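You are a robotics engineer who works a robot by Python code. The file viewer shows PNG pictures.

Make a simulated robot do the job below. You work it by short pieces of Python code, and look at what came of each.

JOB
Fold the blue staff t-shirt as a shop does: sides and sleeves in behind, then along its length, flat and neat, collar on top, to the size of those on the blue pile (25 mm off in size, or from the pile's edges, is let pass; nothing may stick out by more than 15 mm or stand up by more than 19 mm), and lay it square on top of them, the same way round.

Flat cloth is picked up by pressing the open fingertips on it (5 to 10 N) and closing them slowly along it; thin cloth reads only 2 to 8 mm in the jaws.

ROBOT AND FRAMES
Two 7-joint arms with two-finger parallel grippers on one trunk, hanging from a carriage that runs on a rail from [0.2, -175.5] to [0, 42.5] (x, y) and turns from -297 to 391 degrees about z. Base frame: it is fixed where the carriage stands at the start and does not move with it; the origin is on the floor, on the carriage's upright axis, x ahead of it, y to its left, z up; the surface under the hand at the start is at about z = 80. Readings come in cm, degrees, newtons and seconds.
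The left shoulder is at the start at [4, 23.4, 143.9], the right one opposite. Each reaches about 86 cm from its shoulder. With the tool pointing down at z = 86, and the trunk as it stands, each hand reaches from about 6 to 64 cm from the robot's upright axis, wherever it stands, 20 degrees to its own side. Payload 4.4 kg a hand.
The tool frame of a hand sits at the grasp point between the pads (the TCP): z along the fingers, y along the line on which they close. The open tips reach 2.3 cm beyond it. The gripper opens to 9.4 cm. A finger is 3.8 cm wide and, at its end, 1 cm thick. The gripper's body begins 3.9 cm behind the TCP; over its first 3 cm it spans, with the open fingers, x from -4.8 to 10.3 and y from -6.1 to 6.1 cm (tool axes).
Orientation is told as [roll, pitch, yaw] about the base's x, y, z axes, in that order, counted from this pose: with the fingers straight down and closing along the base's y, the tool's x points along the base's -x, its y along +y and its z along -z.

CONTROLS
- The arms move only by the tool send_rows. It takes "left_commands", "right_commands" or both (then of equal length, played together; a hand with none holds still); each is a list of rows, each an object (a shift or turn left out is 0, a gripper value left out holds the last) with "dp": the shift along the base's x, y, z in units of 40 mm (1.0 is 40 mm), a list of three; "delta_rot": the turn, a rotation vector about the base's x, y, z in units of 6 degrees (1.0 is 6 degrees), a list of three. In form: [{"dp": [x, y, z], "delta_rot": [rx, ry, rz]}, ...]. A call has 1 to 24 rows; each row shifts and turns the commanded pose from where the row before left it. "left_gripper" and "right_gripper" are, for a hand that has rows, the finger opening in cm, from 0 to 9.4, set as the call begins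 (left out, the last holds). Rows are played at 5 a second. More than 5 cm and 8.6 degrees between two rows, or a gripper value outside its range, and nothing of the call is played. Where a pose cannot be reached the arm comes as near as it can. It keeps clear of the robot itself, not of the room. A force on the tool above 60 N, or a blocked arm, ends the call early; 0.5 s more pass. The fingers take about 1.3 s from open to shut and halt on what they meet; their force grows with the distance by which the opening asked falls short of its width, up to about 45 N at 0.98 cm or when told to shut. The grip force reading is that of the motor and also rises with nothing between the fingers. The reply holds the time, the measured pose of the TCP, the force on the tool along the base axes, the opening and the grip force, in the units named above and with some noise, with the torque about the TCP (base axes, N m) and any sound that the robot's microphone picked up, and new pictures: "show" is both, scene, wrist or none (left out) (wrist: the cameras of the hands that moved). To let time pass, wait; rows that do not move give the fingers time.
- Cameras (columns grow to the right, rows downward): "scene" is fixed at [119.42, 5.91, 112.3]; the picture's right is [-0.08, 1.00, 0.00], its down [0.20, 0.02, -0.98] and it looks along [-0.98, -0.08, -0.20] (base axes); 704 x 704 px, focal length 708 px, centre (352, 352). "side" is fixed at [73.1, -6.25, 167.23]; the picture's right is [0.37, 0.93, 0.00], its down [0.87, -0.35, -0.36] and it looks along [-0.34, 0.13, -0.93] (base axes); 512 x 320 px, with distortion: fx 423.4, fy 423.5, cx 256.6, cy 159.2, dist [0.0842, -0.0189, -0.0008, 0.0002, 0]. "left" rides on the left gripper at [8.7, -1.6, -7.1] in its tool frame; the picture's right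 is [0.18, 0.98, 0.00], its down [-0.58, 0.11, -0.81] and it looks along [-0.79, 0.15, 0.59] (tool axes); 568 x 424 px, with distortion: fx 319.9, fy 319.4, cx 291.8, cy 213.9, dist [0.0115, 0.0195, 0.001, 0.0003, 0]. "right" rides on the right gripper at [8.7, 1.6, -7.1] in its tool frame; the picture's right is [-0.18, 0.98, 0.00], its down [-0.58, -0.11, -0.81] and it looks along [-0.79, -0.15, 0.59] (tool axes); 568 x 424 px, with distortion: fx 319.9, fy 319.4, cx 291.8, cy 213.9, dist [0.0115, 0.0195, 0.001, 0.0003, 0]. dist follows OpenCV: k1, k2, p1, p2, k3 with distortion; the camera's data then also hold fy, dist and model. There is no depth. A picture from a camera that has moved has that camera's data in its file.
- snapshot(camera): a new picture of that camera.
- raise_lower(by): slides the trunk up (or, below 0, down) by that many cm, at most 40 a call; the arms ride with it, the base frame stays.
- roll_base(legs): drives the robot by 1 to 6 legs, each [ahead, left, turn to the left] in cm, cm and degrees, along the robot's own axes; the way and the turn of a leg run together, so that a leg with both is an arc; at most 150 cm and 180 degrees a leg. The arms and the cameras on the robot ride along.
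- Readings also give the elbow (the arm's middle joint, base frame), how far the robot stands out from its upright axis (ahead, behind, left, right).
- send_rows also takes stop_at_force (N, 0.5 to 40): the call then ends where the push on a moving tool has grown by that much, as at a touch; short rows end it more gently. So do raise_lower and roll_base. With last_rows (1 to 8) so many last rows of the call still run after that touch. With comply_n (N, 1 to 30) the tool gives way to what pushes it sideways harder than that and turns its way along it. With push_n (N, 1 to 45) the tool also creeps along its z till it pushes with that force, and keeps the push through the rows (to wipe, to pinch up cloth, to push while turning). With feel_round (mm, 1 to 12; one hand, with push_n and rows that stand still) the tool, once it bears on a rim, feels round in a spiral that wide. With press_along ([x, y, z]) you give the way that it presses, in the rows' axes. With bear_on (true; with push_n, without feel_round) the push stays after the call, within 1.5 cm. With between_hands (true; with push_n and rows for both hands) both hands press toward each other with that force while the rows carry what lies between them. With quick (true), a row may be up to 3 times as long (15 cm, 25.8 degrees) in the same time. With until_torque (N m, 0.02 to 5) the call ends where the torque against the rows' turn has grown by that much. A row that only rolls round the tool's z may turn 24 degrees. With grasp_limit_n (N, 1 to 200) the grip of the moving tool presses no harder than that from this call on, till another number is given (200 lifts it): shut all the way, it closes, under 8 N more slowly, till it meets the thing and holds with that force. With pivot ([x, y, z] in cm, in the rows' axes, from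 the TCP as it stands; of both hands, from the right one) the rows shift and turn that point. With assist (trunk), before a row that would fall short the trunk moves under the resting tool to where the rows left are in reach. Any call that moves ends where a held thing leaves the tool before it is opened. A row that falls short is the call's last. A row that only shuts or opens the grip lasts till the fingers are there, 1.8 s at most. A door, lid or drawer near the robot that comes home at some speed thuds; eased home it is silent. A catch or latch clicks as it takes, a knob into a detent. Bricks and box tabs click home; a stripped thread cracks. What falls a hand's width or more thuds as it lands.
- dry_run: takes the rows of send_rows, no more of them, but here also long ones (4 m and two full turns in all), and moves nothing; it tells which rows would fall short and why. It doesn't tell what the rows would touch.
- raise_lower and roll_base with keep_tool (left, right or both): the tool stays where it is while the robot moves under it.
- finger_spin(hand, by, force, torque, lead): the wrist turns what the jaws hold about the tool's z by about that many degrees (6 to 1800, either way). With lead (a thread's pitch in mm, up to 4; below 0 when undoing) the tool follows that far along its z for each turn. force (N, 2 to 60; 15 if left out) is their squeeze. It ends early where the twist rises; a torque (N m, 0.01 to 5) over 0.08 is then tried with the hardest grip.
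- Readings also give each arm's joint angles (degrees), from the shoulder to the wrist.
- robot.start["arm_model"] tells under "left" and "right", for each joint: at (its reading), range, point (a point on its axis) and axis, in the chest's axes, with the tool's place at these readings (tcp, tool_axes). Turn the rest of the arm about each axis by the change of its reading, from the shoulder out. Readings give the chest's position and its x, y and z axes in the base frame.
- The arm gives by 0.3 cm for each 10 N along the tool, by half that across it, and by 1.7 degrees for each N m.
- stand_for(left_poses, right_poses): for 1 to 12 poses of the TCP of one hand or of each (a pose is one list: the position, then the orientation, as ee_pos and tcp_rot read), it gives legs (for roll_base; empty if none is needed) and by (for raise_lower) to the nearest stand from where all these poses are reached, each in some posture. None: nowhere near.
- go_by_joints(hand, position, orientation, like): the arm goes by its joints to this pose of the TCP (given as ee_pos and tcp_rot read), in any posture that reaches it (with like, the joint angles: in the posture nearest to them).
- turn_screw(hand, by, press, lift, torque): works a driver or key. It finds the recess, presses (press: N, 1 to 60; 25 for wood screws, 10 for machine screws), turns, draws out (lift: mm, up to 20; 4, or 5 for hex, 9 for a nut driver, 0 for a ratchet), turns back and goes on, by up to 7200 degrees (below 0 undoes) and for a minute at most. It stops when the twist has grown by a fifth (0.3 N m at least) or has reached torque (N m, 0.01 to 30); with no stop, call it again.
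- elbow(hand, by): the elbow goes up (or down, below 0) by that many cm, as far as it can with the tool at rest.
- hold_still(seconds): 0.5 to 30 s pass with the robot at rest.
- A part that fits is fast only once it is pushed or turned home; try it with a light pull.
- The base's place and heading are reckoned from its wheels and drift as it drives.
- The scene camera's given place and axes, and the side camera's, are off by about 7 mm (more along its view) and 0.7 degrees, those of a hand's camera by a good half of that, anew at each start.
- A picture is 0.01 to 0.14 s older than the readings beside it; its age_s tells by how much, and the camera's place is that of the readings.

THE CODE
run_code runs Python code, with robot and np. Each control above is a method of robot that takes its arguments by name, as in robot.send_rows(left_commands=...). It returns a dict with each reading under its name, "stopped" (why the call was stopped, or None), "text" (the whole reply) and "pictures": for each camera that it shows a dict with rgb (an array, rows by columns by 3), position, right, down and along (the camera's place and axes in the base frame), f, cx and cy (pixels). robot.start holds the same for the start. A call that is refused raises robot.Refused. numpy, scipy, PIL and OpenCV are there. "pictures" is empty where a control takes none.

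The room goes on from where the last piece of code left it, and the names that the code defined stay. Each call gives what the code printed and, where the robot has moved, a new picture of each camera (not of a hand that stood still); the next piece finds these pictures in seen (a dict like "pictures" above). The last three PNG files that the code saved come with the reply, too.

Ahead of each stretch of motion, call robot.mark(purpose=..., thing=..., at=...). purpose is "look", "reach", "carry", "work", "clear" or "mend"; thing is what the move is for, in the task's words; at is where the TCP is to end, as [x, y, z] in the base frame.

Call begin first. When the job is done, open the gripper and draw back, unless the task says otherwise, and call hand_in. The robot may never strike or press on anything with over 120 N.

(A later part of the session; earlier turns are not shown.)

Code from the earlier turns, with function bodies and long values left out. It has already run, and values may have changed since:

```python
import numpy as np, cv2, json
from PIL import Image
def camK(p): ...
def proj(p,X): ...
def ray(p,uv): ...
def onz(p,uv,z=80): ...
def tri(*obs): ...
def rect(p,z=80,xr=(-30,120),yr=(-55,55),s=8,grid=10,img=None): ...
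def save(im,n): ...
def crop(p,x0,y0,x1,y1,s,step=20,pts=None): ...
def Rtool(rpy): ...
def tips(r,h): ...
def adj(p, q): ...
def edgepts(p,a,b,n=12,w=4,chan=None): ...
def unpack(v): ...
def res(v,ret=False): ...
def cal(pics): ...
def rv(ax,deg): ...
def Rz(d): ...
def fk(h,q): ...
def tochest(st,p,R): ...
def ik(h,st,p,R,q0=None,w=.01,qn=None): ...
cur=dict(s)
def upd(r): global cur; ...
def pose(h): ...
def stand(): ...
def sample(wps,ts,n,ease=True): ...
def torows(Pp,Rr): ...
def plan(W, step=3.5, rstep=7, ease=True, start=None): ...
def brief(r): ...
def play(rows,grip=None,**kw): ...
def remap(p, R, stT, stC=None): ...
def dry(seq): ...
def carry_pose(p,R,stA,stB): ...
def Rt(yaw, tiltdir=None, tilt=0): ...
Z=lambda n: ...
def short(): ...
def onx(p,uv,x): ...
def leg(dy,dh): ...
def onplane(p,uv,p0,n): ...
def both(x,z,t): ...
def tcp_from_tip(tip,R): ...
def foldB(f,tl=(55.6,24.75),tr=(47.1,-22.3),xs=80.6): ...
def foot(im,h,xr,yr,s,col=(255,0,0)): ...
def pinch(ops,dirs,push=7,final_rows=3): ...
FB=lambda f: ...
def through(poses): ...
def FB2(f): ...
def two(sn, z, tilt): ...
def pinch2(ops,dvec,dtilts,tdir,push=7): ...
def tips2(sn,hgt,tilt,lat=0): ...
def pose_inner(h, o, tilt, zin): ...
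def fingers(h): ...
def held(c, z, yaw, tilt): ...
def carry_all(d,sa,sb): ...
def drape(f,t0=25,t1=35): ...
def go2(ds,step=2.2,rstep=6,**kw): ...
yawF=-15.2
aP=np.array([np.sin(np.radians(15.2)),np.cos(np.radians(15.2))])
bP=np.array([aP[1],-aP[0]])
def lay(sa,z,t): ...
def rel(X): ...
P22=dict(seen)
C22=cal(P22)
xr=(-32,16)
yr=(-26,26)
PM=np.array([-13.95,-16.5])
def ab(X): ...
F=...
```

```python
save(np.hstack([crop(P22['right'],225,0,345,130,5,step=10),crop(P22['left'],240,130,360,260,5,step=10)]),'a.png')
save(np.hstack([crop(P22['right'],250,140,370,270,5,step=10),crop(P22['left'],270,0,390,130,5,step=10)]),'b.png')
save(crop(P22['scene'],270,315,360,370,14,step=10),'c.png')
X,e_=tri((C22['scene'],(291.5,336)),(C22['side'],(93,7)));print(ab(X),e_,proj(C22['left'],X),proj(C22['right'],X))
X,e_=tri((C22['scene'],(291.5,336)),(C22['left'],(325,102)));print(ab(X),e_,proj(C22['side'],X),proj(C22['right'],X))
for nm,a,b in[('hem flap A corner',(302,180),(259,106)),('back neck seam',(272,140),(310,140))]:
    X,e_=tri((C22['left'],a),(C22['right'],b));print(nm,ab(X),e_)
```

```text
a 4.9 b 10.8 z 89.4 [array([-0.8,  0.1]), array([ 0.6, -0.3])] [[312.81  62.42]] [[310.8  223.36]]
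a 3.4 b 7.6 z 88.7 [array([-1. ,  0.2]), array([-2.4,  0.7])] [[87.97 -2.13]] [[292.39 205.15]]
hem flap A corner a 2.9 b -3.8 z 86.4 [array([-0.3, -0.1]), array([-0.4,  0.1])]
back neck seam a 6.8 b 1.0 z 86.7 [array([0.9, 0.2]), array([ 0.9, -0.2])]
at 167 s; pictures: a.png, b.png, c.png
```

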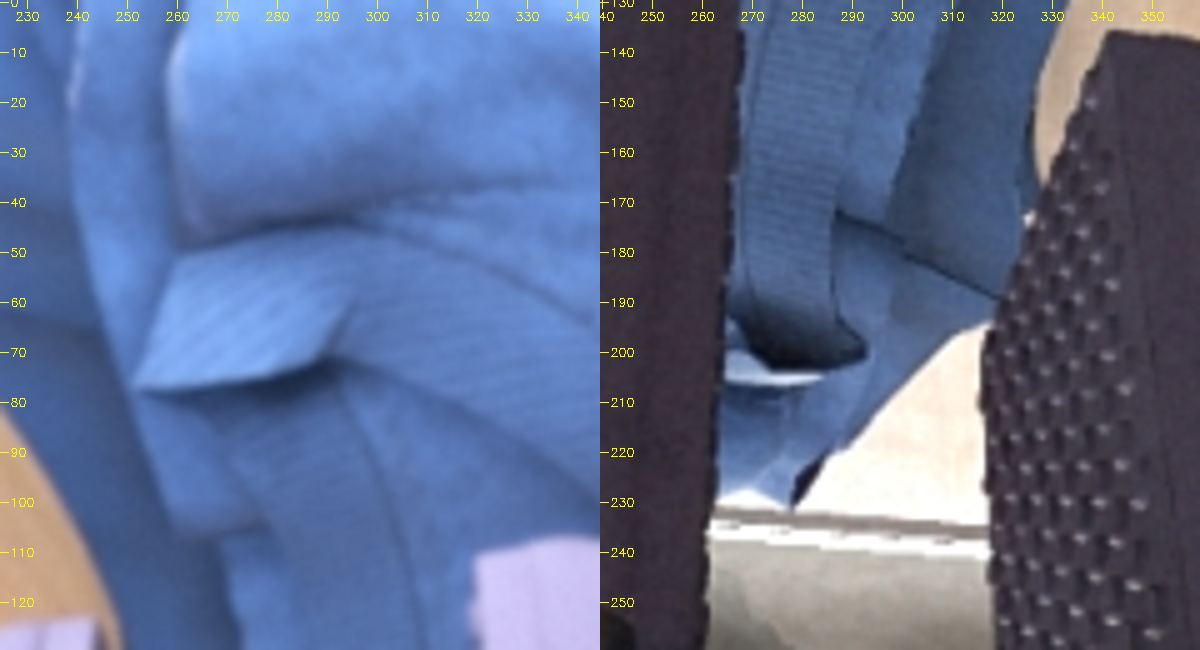

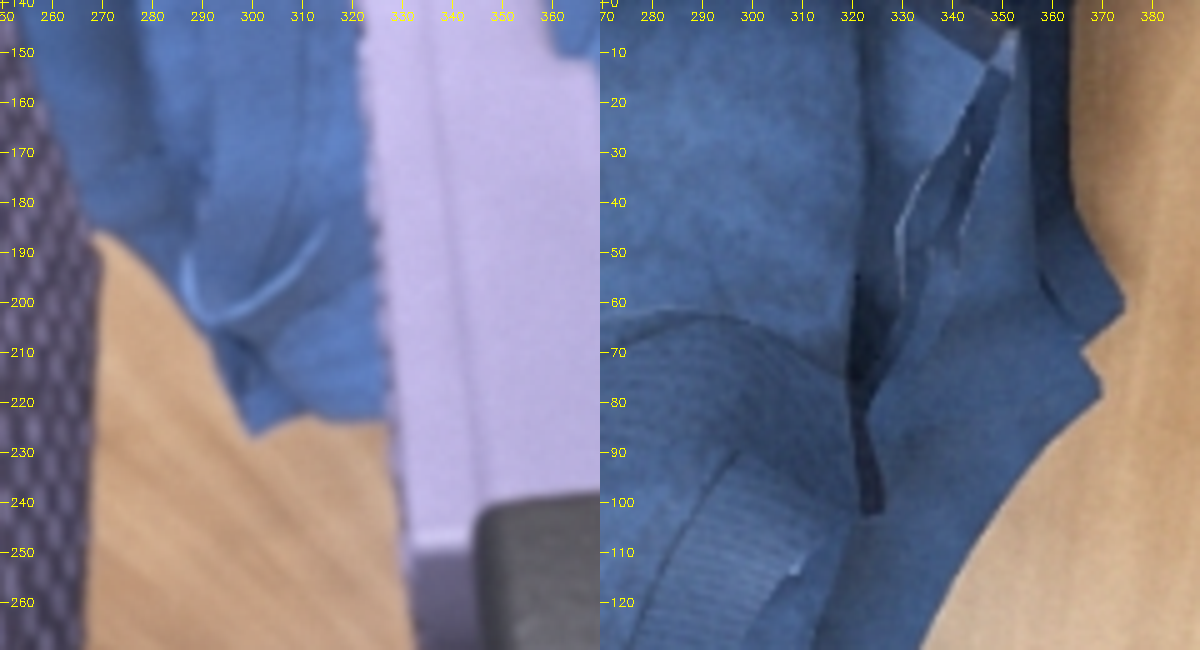

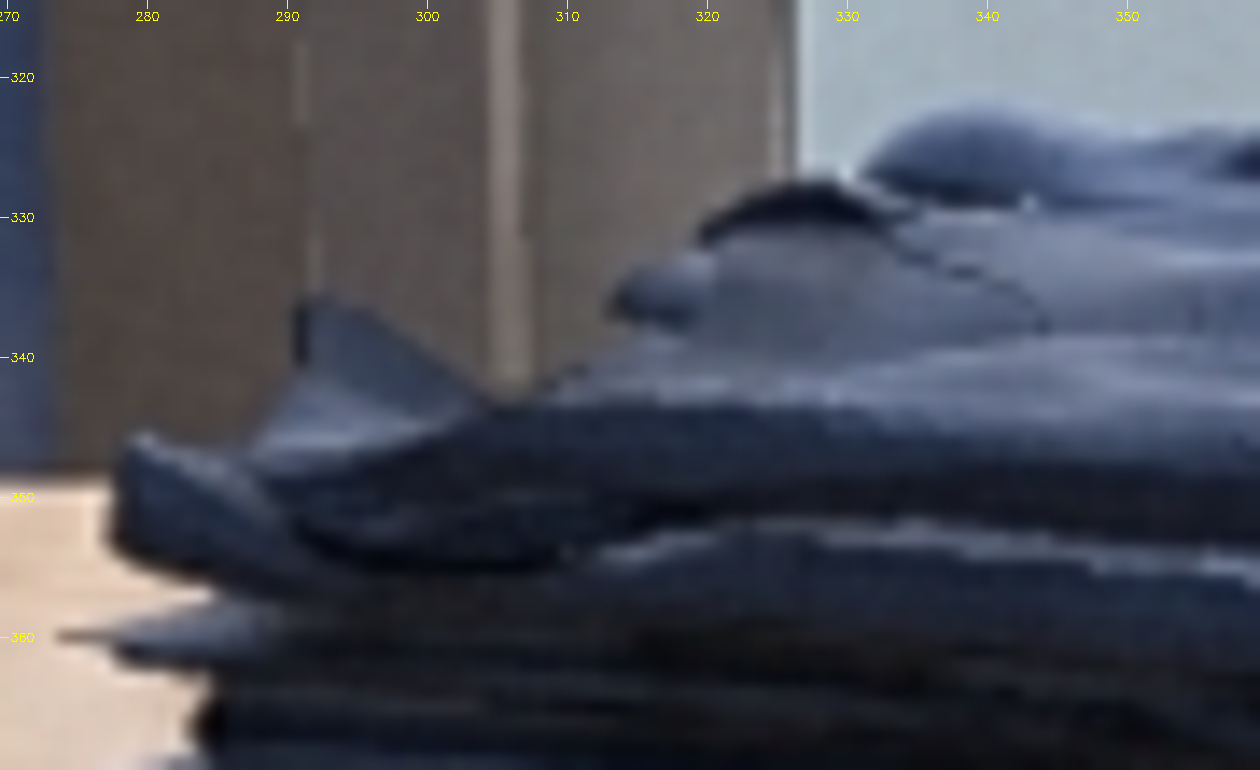

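```python
def at(a,b,z,R): return (tcp_from_tip(np.r_[PM+a*aP+b*bP,z],R),R)
Rq=Rt(yawF-90)
def tipsAt(da,dz,db=0,R=Rq): return {'left':at(4.6+da,7.7+db,87.0+dz,R),'right':at(5.2+da,-7.2-db,86.5+dz,R)}
mid={'left':at(4.5,10,96,Rt(yawF-135)),'right':at(5,-9.5,96,Rt(yawF-45))}
rr=dry([(stand(),d) for d in [mid,tipsAt(0,3.3),tipsAt(0,0),tipsAt(-3.6,.3,.3)]])
robot.mark(purpose='mend',thing='collar of the blue staff t-shirt',at=[float(x) for x in tipsAt(0,0)['left'][0]])
if 'every row' in rr['text']:
    r=go2([mid,tipsAt(0,3.3)],step=2.5,rstep=7,grip={'left':2.8,'right':3.6}); brief(r)
```

```text
every row is in reach
stopped: None t 170.3 stand [-0.12, 33.56, -99.8] 133.97
  left [-5.35, -14.07, 92.61] [0.2, 0.4, -105.4] F [0.0, -0.1, 1.7] open 2.81 0.0 elb [23.4, -10.7, 123.7] q [75.7, 15.6, -112.4, 88.6, 75.8, -64.5, 73.4]
  right [-19.56, -9.62, 92.08] [0.2, 0.2, -105.1] F [0.3, 0.0, -0.1] open 3.58 0.0 elb [-44.2, 11.7, 111.2] q [46.1, 30.4, -73.0, 98.9, 52.6, -88.1, 68.5]
  left joints allow a turn about the tool's z of: [240.0, -100.0]
  right joints allow a turn about the tool's z of: [160.0, -260.0]
at 170 s; pictures: scene, right, left, side
```

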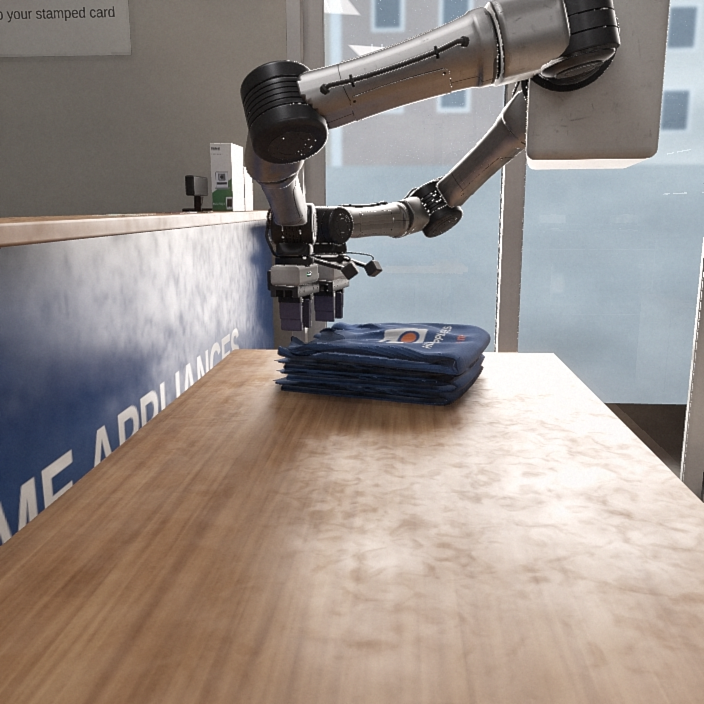

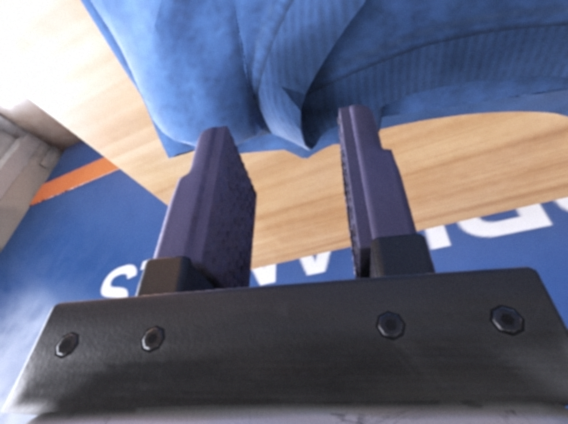

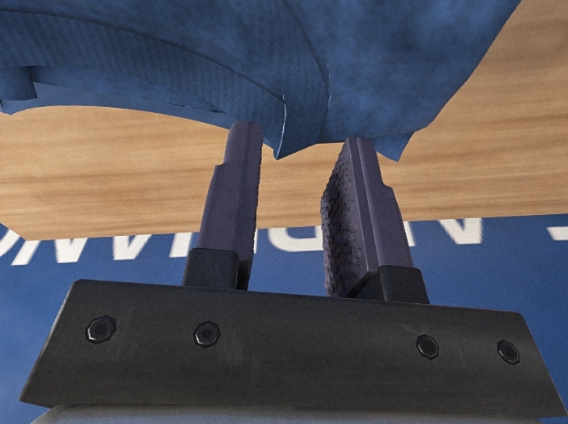

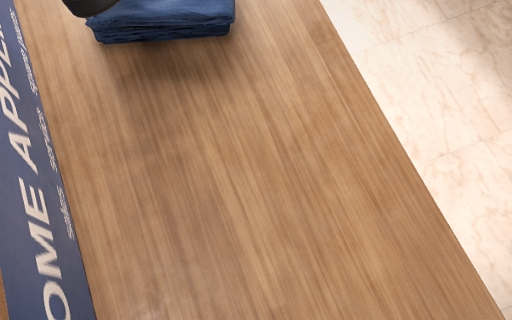

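```python
P23=dict(seen);C23=cal(P23)
X,e_=tri((C23['left'],(276,159)),(C22['left'],(325,102)));print('B',ab(X),e_)
X,e_=tri((C23['left'],(276,159)),(C22['scene'],(291.5,336)));print('B',ab(X),e_)
X,e_=tri((C23['right'],(310,149)),(C22['right'],(251,77)));print('A',ab(X),e_)
X,e_=tri((C23['right'],(304,102)),(C22['right'],(292,68)));print('A kink',ab(X),e_)
X,e_=tri((C23['left'],(398,161)),(C22['left'],(352,7)));print('hem corner B',ab(X),e_)
def tp(h,d):
    p,R=d[h];o=cur[h+'_opening']/2
    return np.array([p+R@np.array([a,b*(o+c),2.3]) for a in(-1.9,1.9) for b in(-1,1) for c in (0,1)])
d=tipsAt(0,0)
save(np.hstack([crop(P23['right'],190,10,400,180,3,pts=proj(C23['right'],tp('right',d))),crop(P23['left'],200,20,410,190,3,pts=proj(C23['left'],tp('left',d)))]),'a.png')
```

```text
B a 3.2 b 7.2 z 88.2 [array([ 1.3, -1.1]), array([0.4, 1. ])]
B a 3.5 b 7.1 z 88.7 [array([0.1, 1. ]), array([0.2, 0.2])]
A a 3.1 b -6.8 z 87.2 [array([-0.9, -0.7]), array([-0.2,  0.7])]
A kink a 6.2 b -6.8 z 87.5 [array([-3.8, -3.1]), array([-1.1,  2.7])]
hem corner B a 3.3 b 13.8 z 87.3 [array([-0.,  0.]), array([-0., -0.])]
at 170 s; pictures: a.png
```

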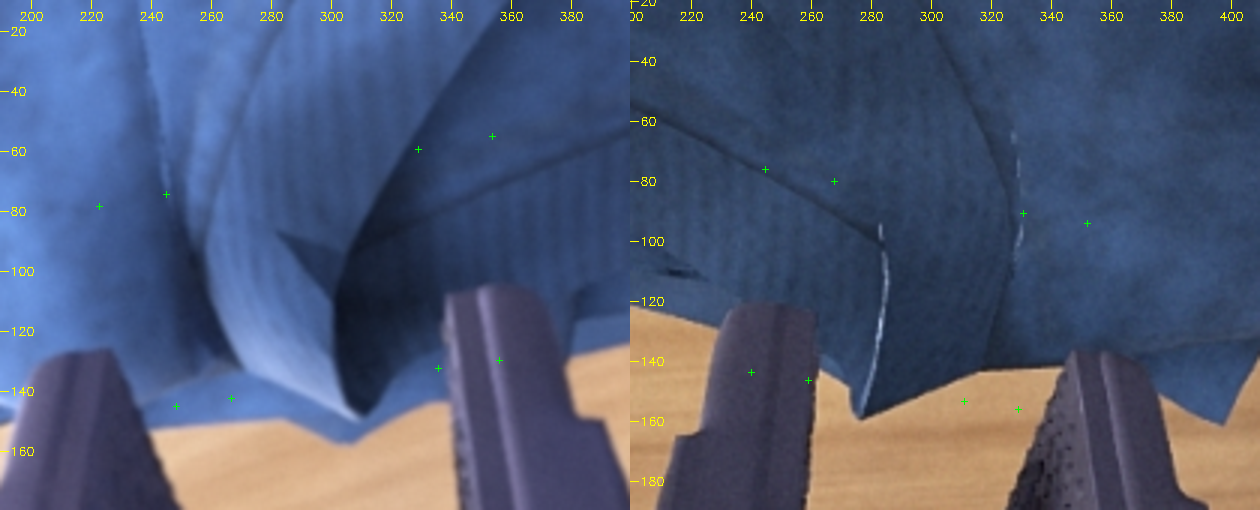

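```python
def tipsAt(da,dz,db=0,R=Rq): return {'left':at(4.8+da,7.7+db,86.9+dz,R),'right':at(5.2+da,-7.3-db,86.45+dz,R)}
r=go2([tipsAt(0,0)],step=1.2); short()
r=upd(robot.send_rows(left_commands=Z(4),right_commands=Z(4),left_gripper=0,right_gripper=0)); brief(r)
```

```text
171.4 ('l', [-5.25, -13.86, 89.21], [0.8, 0.8, 1.6], 2.81, 0.1) ('r', [-19.65, -9.65, 89.05], [-0.6, 0.3, 8.4], 3.58, 0.2)
stopped: None t 173.5 stand [-0.12, 33.56, -99.8] 134.01
  left [-5.25, -13.89, 89.29] [-0.1, -0.2, -105.0] F [-0.4, 1.0, 1.1] open 0.21 45.1 elb [23.1, -10.0, 121.5] q [72.2, 14.8, -113.1, 85.3, 72.8, -61.9, 73.3]
  right [-19.64, -9.67, 88.92] [0.2, -0.1, -105.0] F [0.0, -1.2, 5.5] open 0.29 36.4 elb [-43.6, 12.0, 110.4] q [44.7, 29.5, -74.9, 94.9, 50.8, -84.0, 67.2]
  left joints allow a turn about the tool's z of: [250.0, -150.0]
  right joints allow a turn about the tool's z of: [160.0, -260.0]
at 174 s; pictures: scene, right, left, side
```

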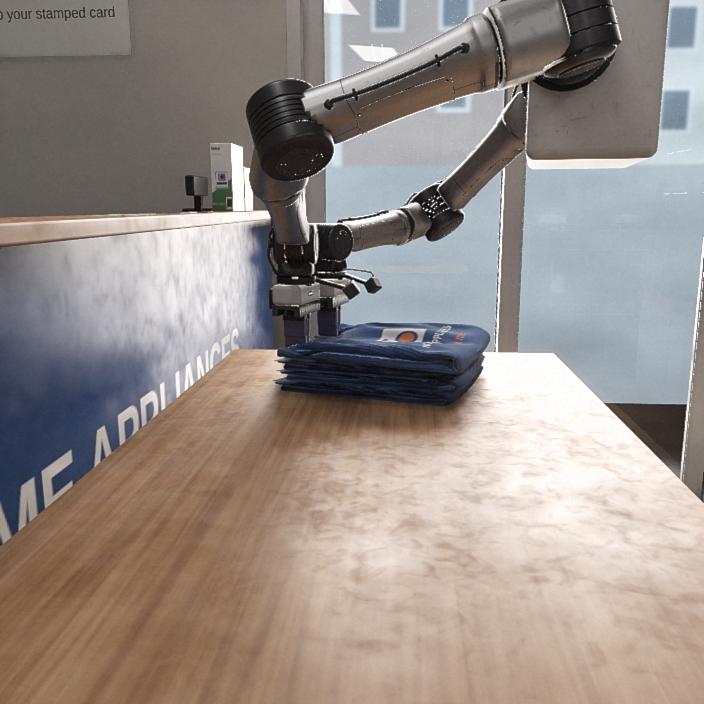

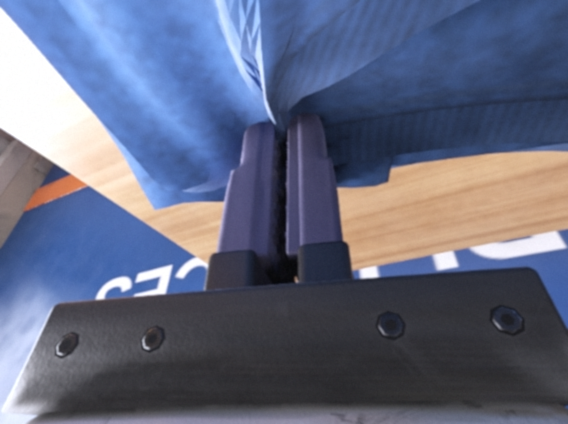

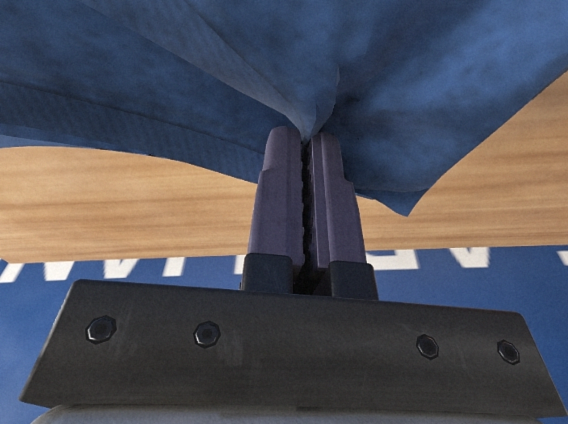

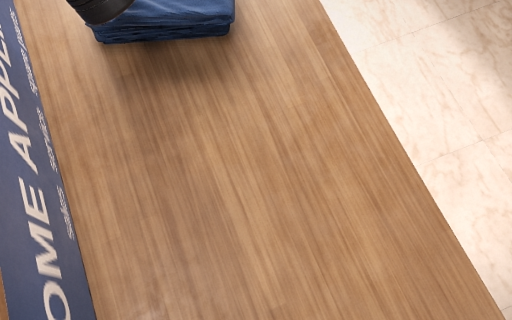

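```python
r=go2([tipsAt(-.2,1.5),tipsAt(-1.6,2.2,.1),tipsAt(-3.0,1.8,.2)],step=.7); brief(r)
```

```text
stopped: None t 175.4 stand [-0.12, 33.56, -99.8] 134.08
  left [-5.84, -16.7, 90.95] [-0.2, -0.1, -105.0] F [0.4, 3.2, -0.1] open 0.21 44.9 elb [22.3, -10.3, 122.6] q [73.8, 13.8, -111.8, 80.9, 76.8, -62.7, 68.3]
  right [-20.6, -12.35, 90.39] [0.0, 0.0, -105.4] F [1.6, -0.1, -0.1] open 0.29 36.8 elb [-43.2, 10.8, 111.3] q [47.1, 28.5, -73.3, 91.2, 52.8, -85.0, 64.2]
  left joints allow a turn about the tool's z of: [240.0, -110.0]
  right joints allow a turn about the tool's z of: [160.0, -250.0]
at 175 s; pictures: scene, right, left, side
```

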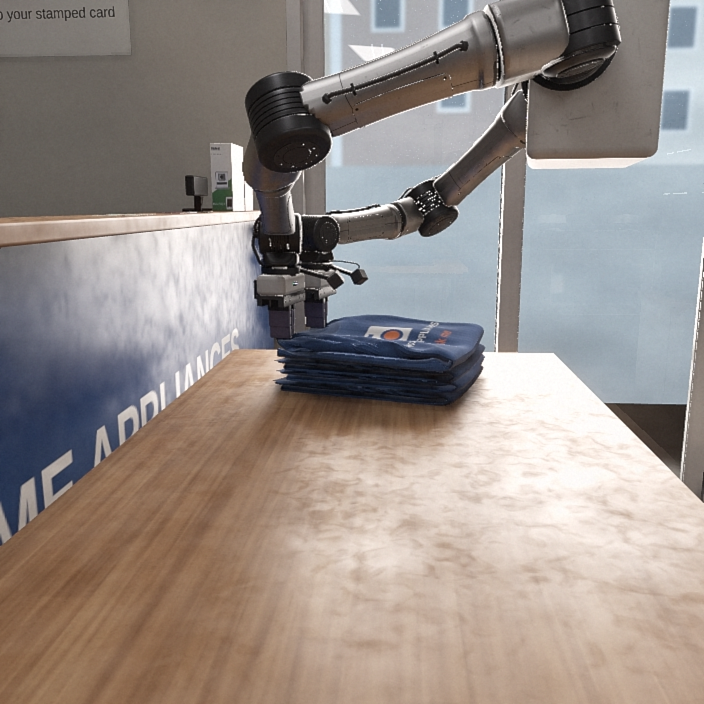

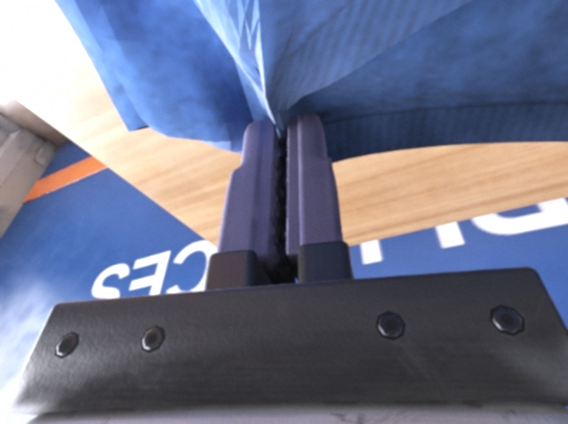

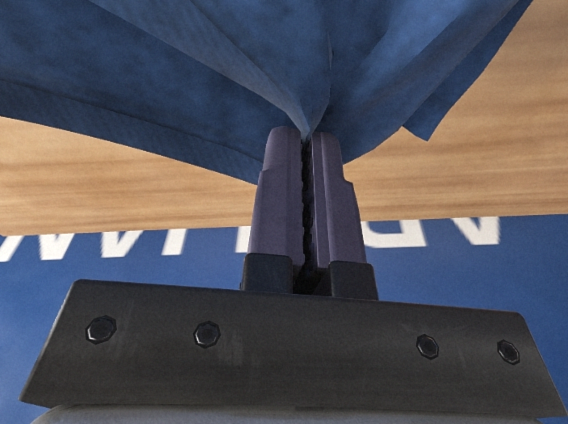

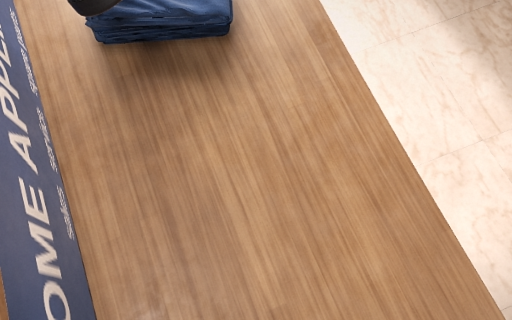

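```python
P24=dict(seen);C24=cal(P24)
save(np.vstack([crop(P22['scene'],255,305,505,410,5),crop(P24['scene'],255,305,505,410,5)]),'a.png')
save(np.vstack([crop(P22['side'],70,0,260,55,7,step=10),crop(P24['side'],70,0,260,55,7,step=10)]),'b.png')
```

```text
at 175 s; pictures: a.png, b.png
```

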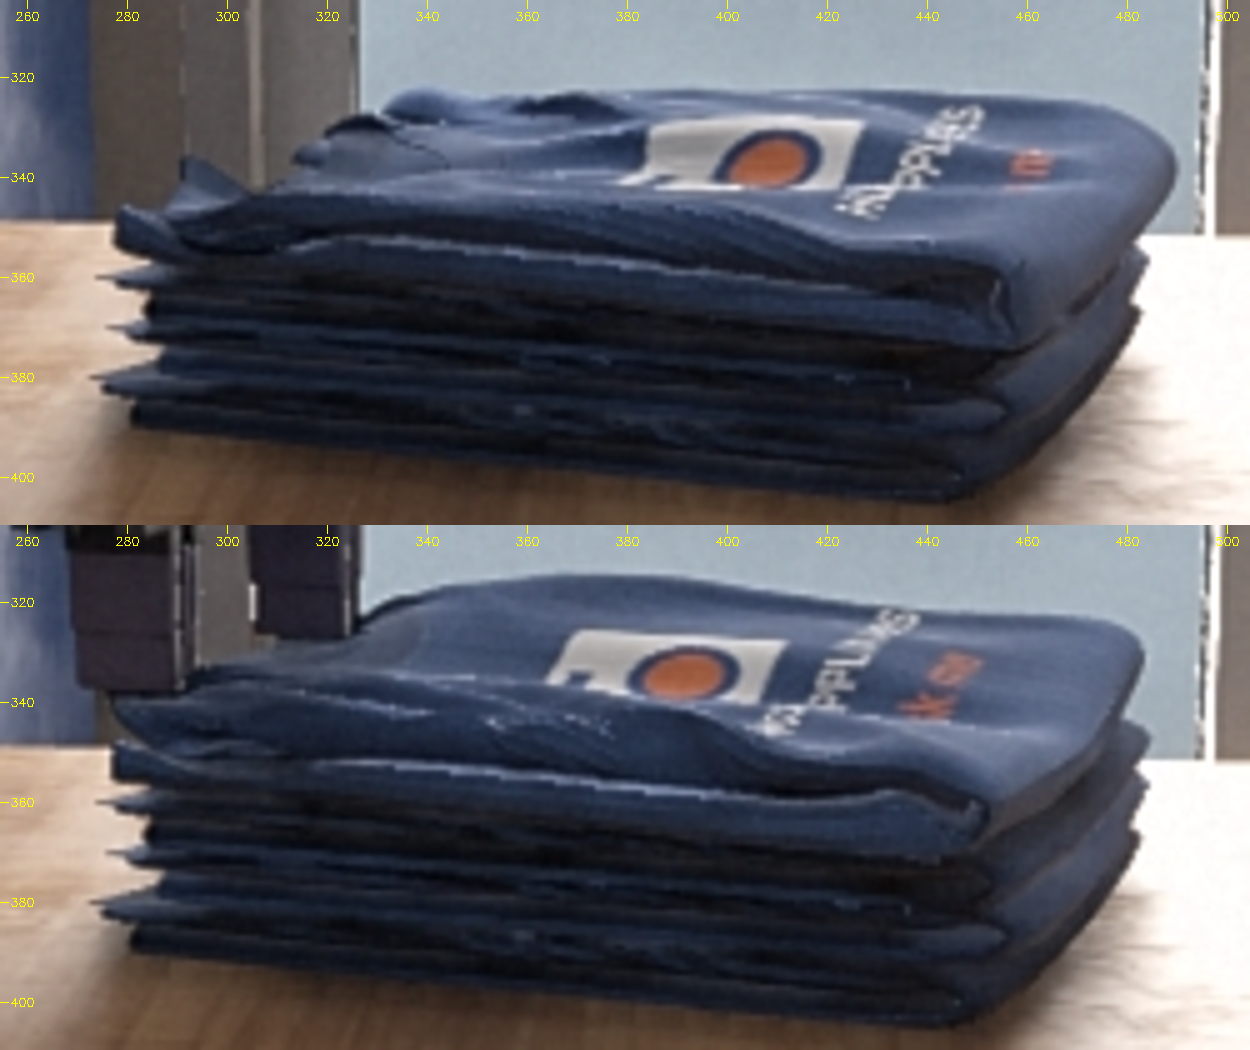

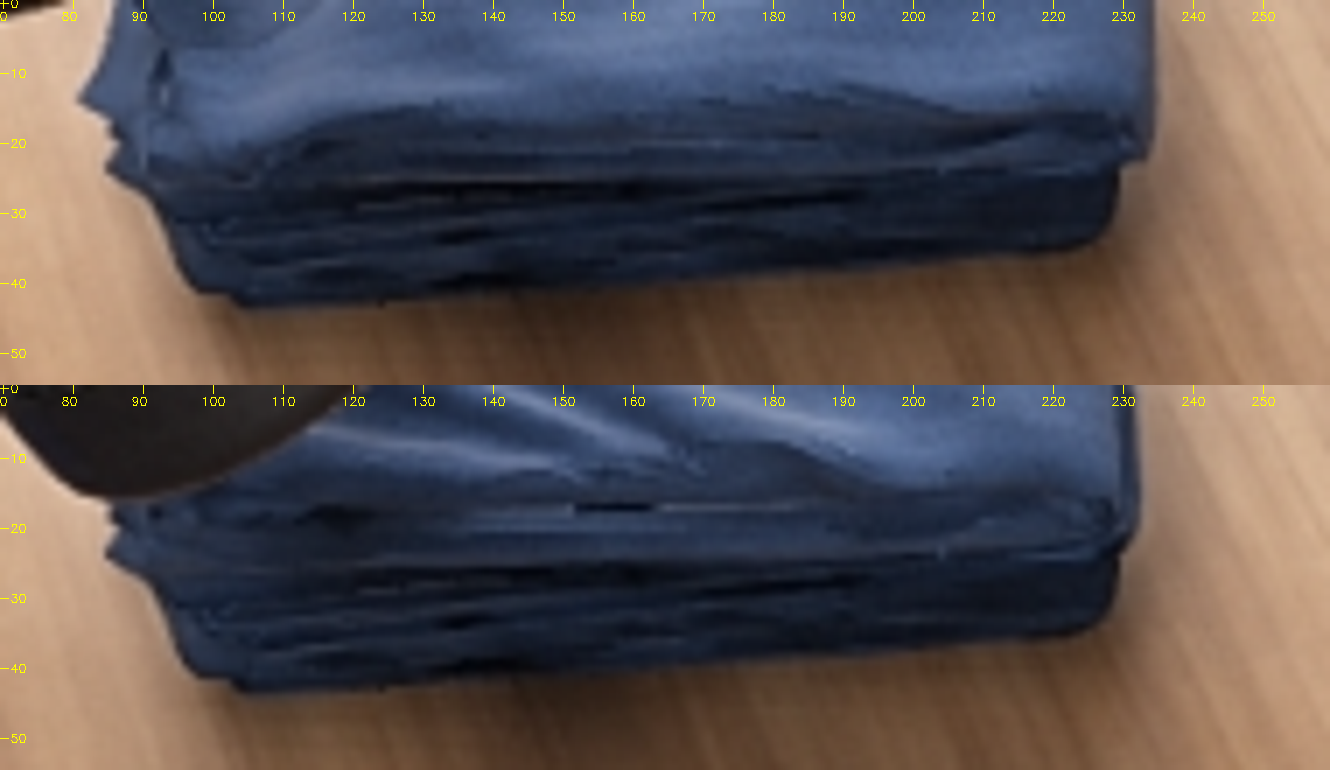

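```python
print(pose('left'),pose('right'))
print(seen.keys())
```

```text
(array([ -5.84, -16.7 ,  90.95]), array([[ 0.26,  0.97, -0.  ],
       [ 0.97, -0.26, -0.  ],
       [-0.  , -0.  , -1.  ]])) (array([-20.6 , -12.35,  90.39]), array([[ 0.27,  0.96,  0.  ],
       [ 0.96, -0.27,  0.  ],
       [ 0.  ,  0.  , -1.  ]]))
dict_keys(['scene', 'right', 'left', 'side'])
at 175 s; pictures: none, as the robot has not moved
```

```python
P=cal(seen)
save(crop(seen['scene'],255,285,505,410,4),'a.png')
save(np.vstack([seen['left']['rgb'],seen['right']['rgb']]),'b.png')
save(np.array(Image.fromarray(seen['side']['rgb']).resize((1024,640))),'c.png')
```

```text
at 175 s; pictures: a.png, b.png, c.png
```

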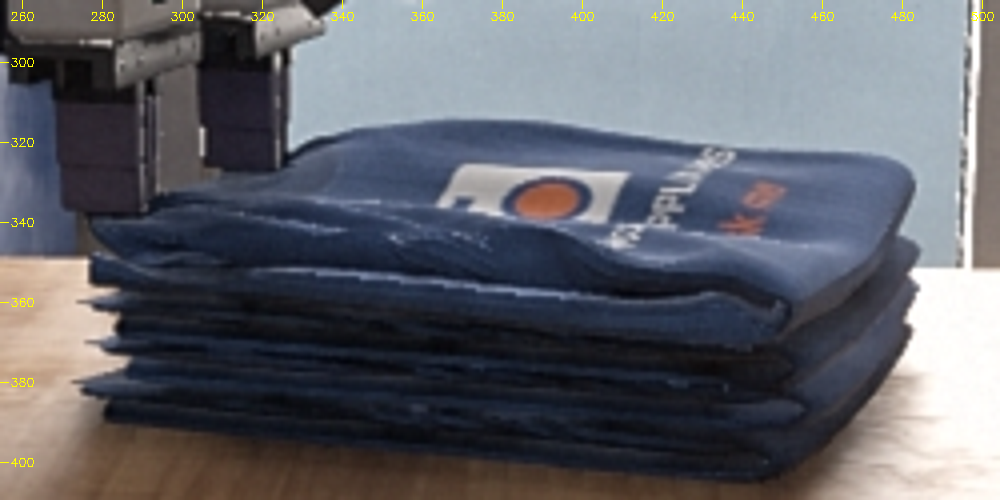

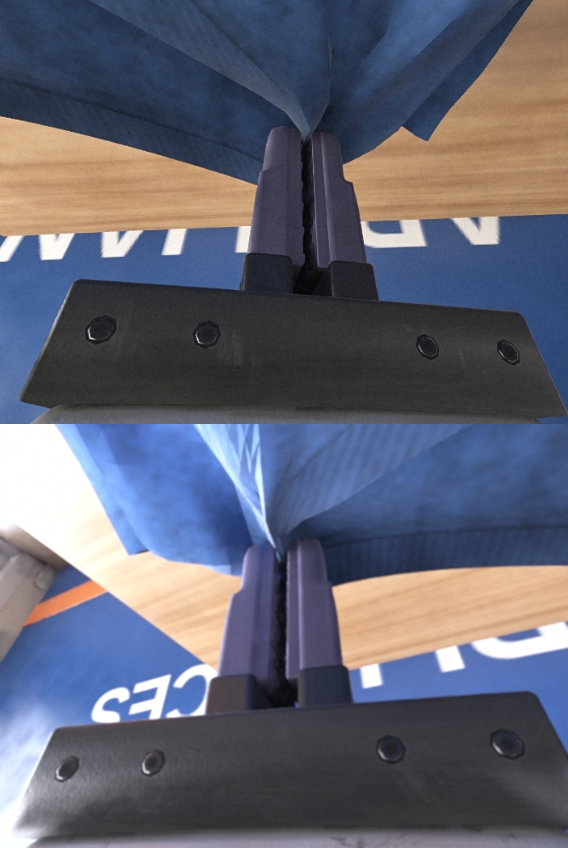

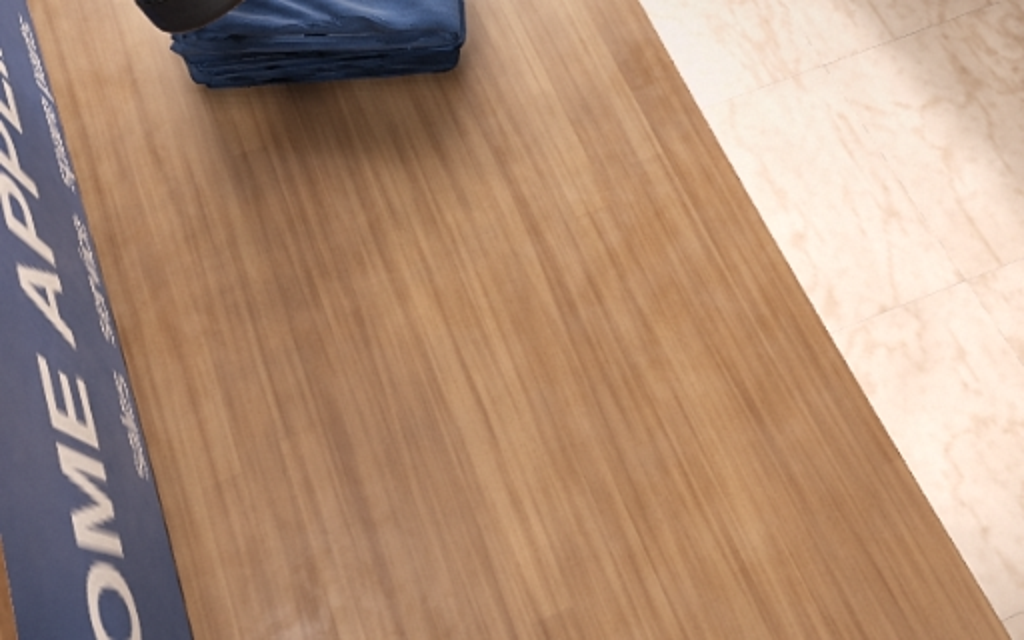

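```python
d=tipsAt(-3.0,-0.1,0.5); d['right']=at(2.2,-7.8,86.55,Rq)
robot.mark(purpose='carry',thing='blue staff t-shirt',at=list(d['left'][0]))
r=go2([d],step=0.9); brief(r)
robot.mark(purpose='clear',thing='blue staff t-shirt',at=list(d['left'][0]+[0,0,8]))
r=upd(robot.send_rows(left_commands=Z(4),right_commands=Z(4),left_gripper=4.0,right_gripper=4.0)); brief(r)
```

```text
stopped: None t 176.3 stand [-0.12, 33.56, -99.8] 134.09
  left [-5.62, -16.91, 89.14] [0.2, 0.1, -105.1] F [-0.9, 1.8, 2.2] open 0.21 45.4 elb [21.9, -9.9, 121.5] q [71.9, 13.0, -112.1, 78.1, 76.4, -61.8, 66.7]
  right [-20.83, -12.32, 88.91] [0.1, 0.0, -105.4] F [4.5, -1.2, 3.1] open 0.29 36.6 elb [-43.0, 11.1, 110.8] q [46.1, 28.1, -73.5, 89.3, 52.1, -83.2, 63.3]
  left joints allow a turn about the tool's z of: [240.0, -110.0]
  right joints allow a turn about the tool's z of: [160.0, -250.0]
stopped: None t 178.0 stand [-0.12, 33.56, -99.8] 134.08
  left [-5.61, -16.99, 89.1] [0.2, 0.1, -105.6] F [0.8, 0.5, 0.9] open 4.0 0.1 elb [21.9, -9.9, 121.4] q [71.9, 13.0, -112.1, 77.9, 76.4, -61.8, 66.1]
  right [-20.94, -12.36, 88.89] [0.1, 0.0, -105.0] F [-0.2, -0.5, 2.7] open 3.98 0.1 elb [-43.0, 11.1, 110.9] q [46.1, 28.2, -73.6, 89.2, 52.2, -83.1, 62.7]
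  left joints allow a turn about the tool's z of: [240.0, -110.0]
  right joints allow a turn about the tool's z of: [160.0, -250.0]
at 178 s; pictures: scene, right, left, side
```

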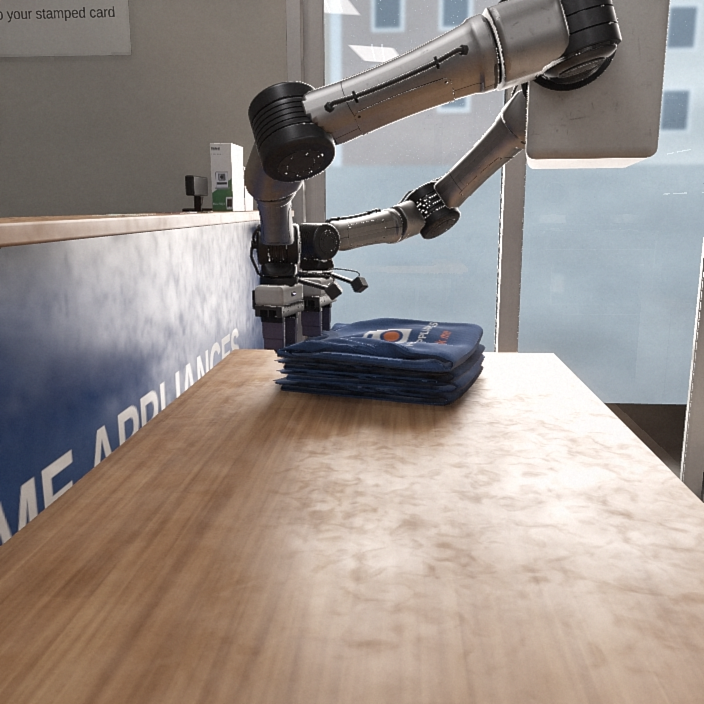

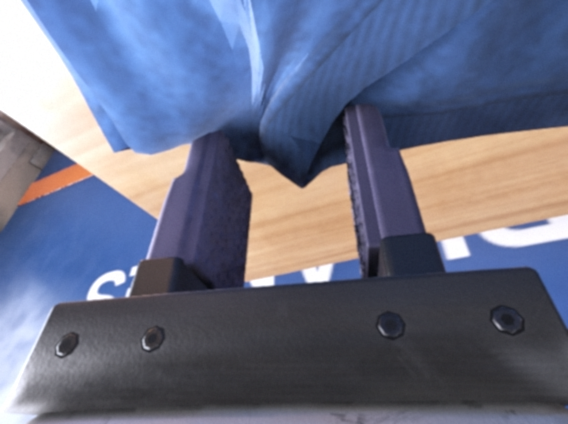

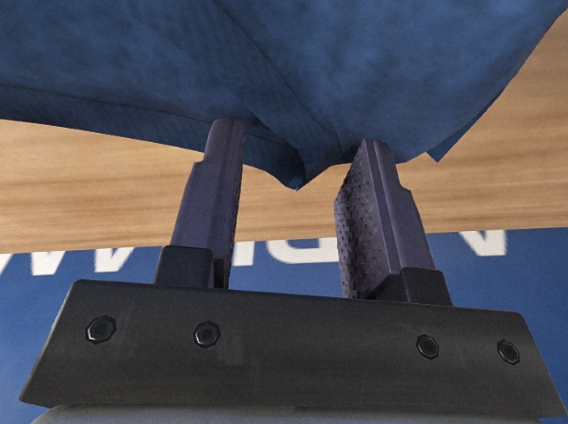

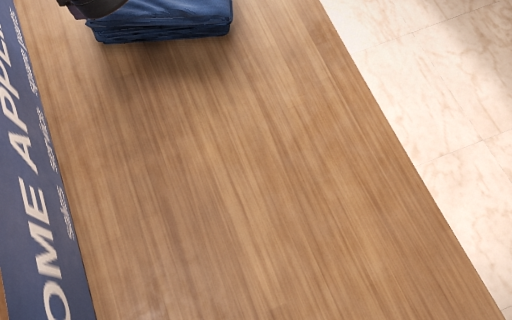

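```python
for k in sorted([k for k in globals() if k[0] in 'PC' and k[1:].isdigit() and int(k[1:])>=17],key=lambda k:(int(k[1:]),k)):
    v=globals()[k]
    if k[0]=='P' and isinstance(v,dict):
        print(k,{c:(ab(np.array(p['position'])),np.round(p['along'],2).tolist()) for c,p in v.items() if c in('left','right')})
print(cur.keys())
print({k:cur[k] for k in cur if 'stands' in k or 'trunk' in k})
```

```text
P17 {'right': ('a 18.7 b -19.4 z 112.2', [0.81, -0.03, -0.59]), 'left': ('a 18.4 b 20.7 z 112.1', [-0.72, 0.38, -0.58])}
P18 {'right': ('a 36.1 b -19.4 z 119.8', [0.83, 0.03, -0.55]), 'left': ('a 35.8 b 20.8 z 119.9', [-0.7, 0.44, -0.56])}
P19 {'right': ('a 12.9 b -19.5 z 107.3', [0.82, -0.02, -0.58]), 'left': ('a 12.5 b 20.8 z 107.2', [-0.72, 0.4, -0.57])}
P20 {'right': ('a 3.6 b -19.3 z 97.0', [0.82, 0.01, -0.58]), 'left': ('a 3.2 b 20.8 z 96.7', [-0.71, 0.42, -0.56])}
P21 {'right': ('a 2.1 b -19.4 z 95.7', [0.81, -0.03, -0.58]), 'left': ('a 2.1 b 20.8 z 96.0', [-0.72, 0.39, -0.58])}
P22 {'right': ('a 5.6 b -19.4 z 110.5', [0.75, -0.27, -0.61]), 'left': ('a 5.1 b 20.8 z 110.4', [-0.78, 0.15, -0.6])}
P23 {'right': ('a 13.8 b -5.7 z 99.2', [-0.35, -0.72, -0.59]), 'left': ('a 13.2 b 6.2 z 99.7', [-0.07, -0.8, -0.6])}
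P24 {'right': ('a 11.0 b -5.9 z 97.5', [-0.35, -0.72, -0.59]), 'left': ('a 10.6 b 6.4 z 98.0', [-0.07, -0.8, -0.59])}
dict_keys(['stopped', 'text', 'time', 'left_ee_pos', 'left_tcp_rot', 'left_force', 'left_ft_torque', 'left_opening', 'left_grasp_force', 'left_joint angles', 'left_elbow', 'right_ee_pos', 'right_tcp_rot', 'right_force', 'right_ft_torque', 'right_opening', 'right_grasp_force', 'right_joint angles', 'right_elbow', 'trunk travel left (down, up)', 'robot x, y, heading', 'stands out', 'chest position', 'chest axes', 'pictures', 'arm_model', "left joints allow a turn about the tool's z of", "right joints allow a turn about the tool's z of", 'left_mean force', 'right_mean force', 'left hand out of reach, approached as far as the arm can'])
{'trunk travel left (down, up)': [-47.7, 29.3], 'stands out': [56.0, 9.0, 37.0, 46.0]}
at 178 s; pictures: none, as the robot has not moved
```

```python
save(crop(seen['scene'],255,285,505,410,4),'a.png')
Rv=Rt(-105.2,aP,22)
d1={'left':at(3.0,8.2,94,Rq),'right':at(3.2,-7.8,94,Rq)}
d2={'left':at(14,9.5,104,Rt(-105.2,aP,10)),'right':at(14,-9.5,104,Rt(-105.2,aP,10))}
d3={'left':at(29,10,109,Rv),'right':at(29,-10,109,Rv)}
dry([(stand(),d) for d in (d1,d2,d3)]);
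```

```text
every row is in reach
at 178 s; pictures: scene, side, a.png
```

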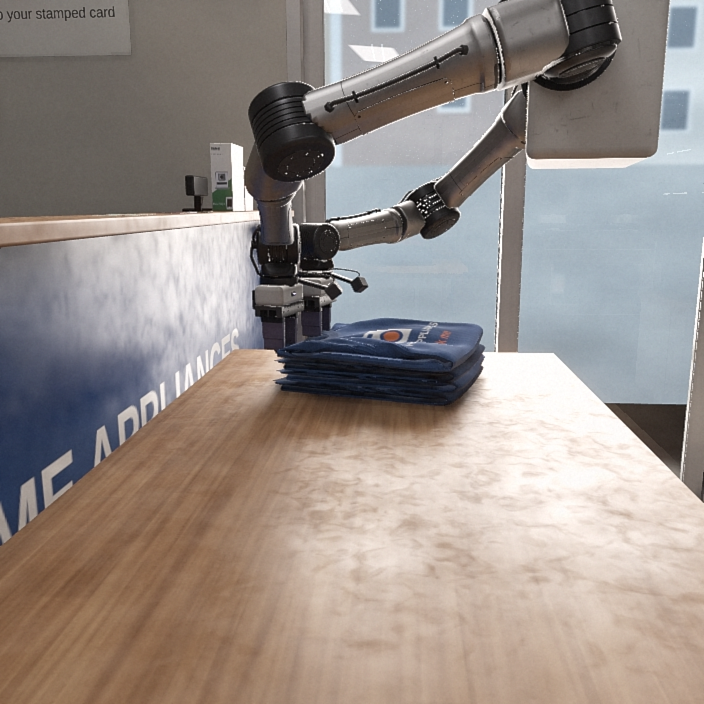

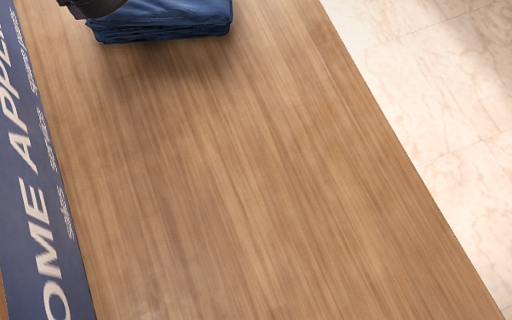

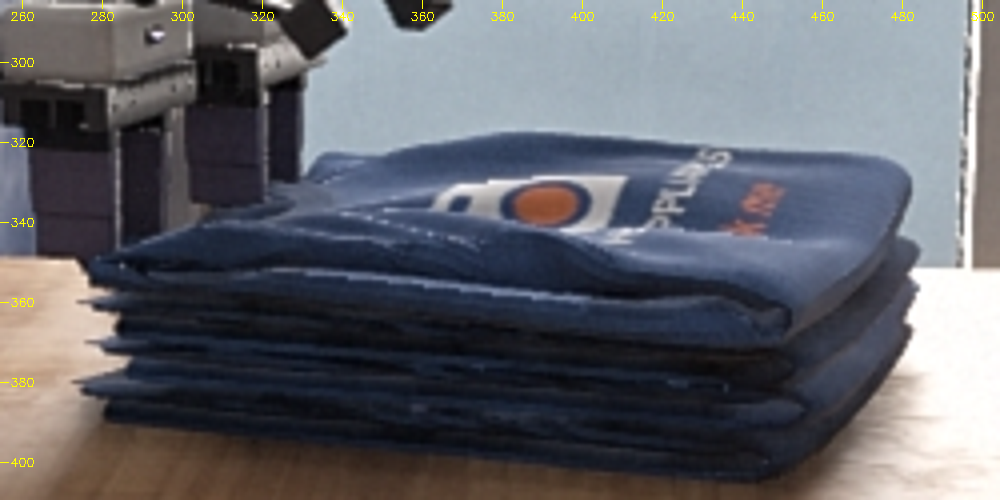

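```python
robot.mark(purpose='clear',thing='blue staff t-shirt',at=list(d3['left'][0]))
r=go2([d1,d2,d3],step=3.0); brief(r)
```

```text
stopped: None t 181.2 stand [-0.12, 33.55, -99.8] 133.9
  left [3.17, 8.06, 111.15] [0.2, 21.8, -105.0] F [0.6, 0.2, -1.3] open 4.0 0.1 elb [30.8, -11.1, 132.1] q [88.2, 27.5, -104.4, 136.4, 99.6, -76.1, 100.6]
  right [-16.19, 13.24, 111.05] [-0.6, 22.2, -105.4] F [1.8, 0.1, 1.4] open 3.99 0.0 elb [-49.3, 10.7, 118.3] q [58.5, 38.9, -75.5, 143.9, 92.3, -99.5, 109.4]
  left joints allow a turn about the tool's z of: [270.0, -70.0]
  right joints allow a turn about the tool's z of: [60.0, -280.0]
at 181 s; pictures: scene, right, left, side
```

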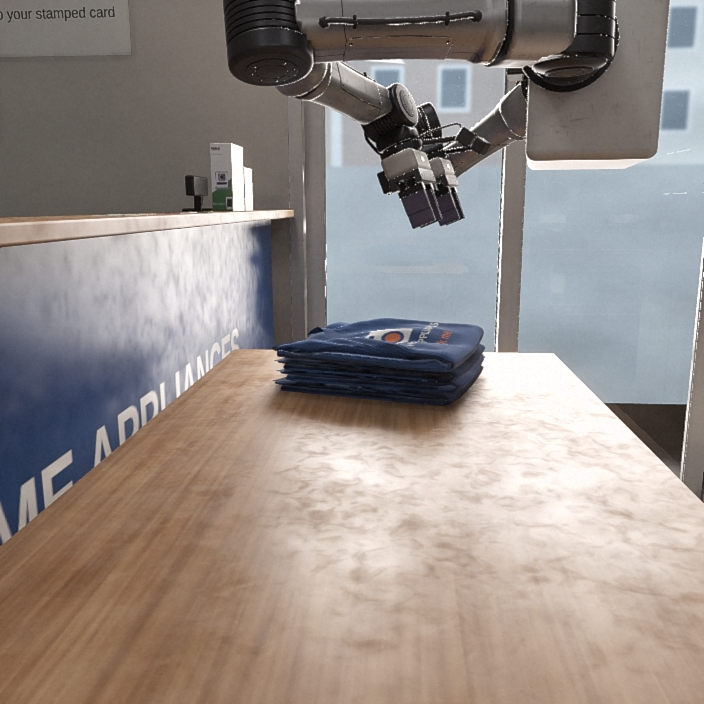

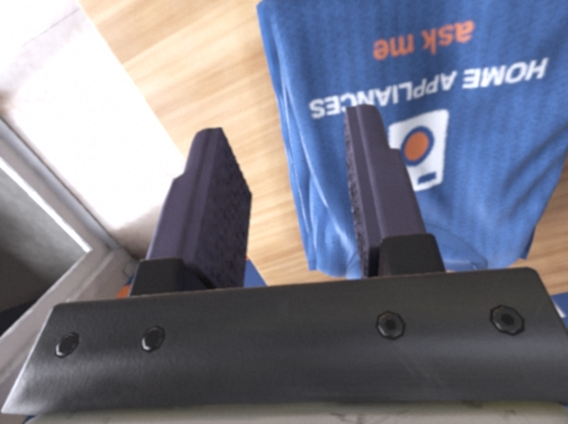

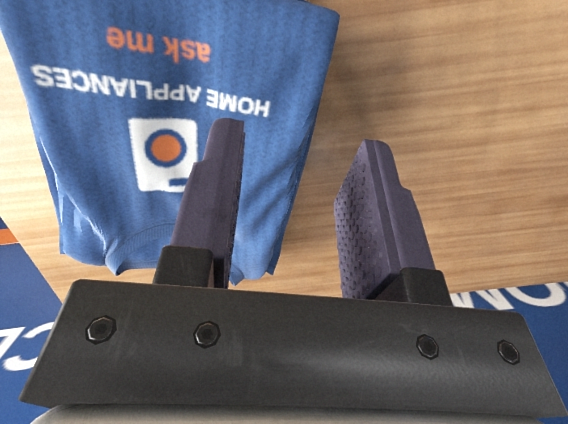

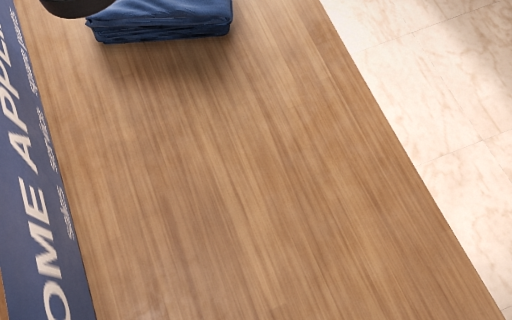

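```python
P25=dict(seen); C25=cal(seen)
def rectab(p,z,ar=(-4,40),br=(-19,19),s=16,img=None):
    As=np.arange(ar[0],ar[1],1/s); Bs=np.arange(br[0],br[1],1/s)
    Bg,Ag=np.meshgrid(Bs,As)
    XY=PM+Ag.ravel()[:,None]*aP+Bg.ravel()[:,None]*bP
    zz=np.full(len(XY),z) if np.isscalar(z) else z.ravel()
    uv=proj(p,np.c_[XY,zz]).astype(np.float32)
    return cv2.remap(np.ascontiguousarray(p['rgb'] if img is None else img),uv[:,0].reshape(Ag.shape),uv[:,1].reshape(Ag.shape),cv2.INTER_CUBIC)
def ovl(im,ar=(-4,40),br=(-19,19),s=16):
    im=im.copy()
    pts=[(0,-7.7),(3.6,-13.6),(35.2,-13.6),(35.2,13.6),(3.6,13.6),(0,7.7)]
    q=np.array([[(b-br[0])*s,(a-ar[0])*s] for a,b in pts]).astype(np.int32)
    cv2.polylines(im,[q],False,(255,0,0),1)
    for a in range(0,40,5): cv2.putText(im,str(a),(2,int((a-ar[0])*s)+4),0,.45,(255,255,0),1)
    for b in range(-15,16,5): cv2.putText(im,str(b),(int((b-br[0])*s)-6,12),0,.45,(255,255,0),1)
    return im
save(np.hstack([ovl(rectab(C25['left'],88)),ovl(rectab(C25['right'],88))]),'a.png')
save(crop(seen['scene'],255,295,505,410,4),'b.png')
save(crop(seen['side'],70,0,260,55,5),'c.png')
```

```text
at 181 s; pictures: a.png, b.png, c.png
```

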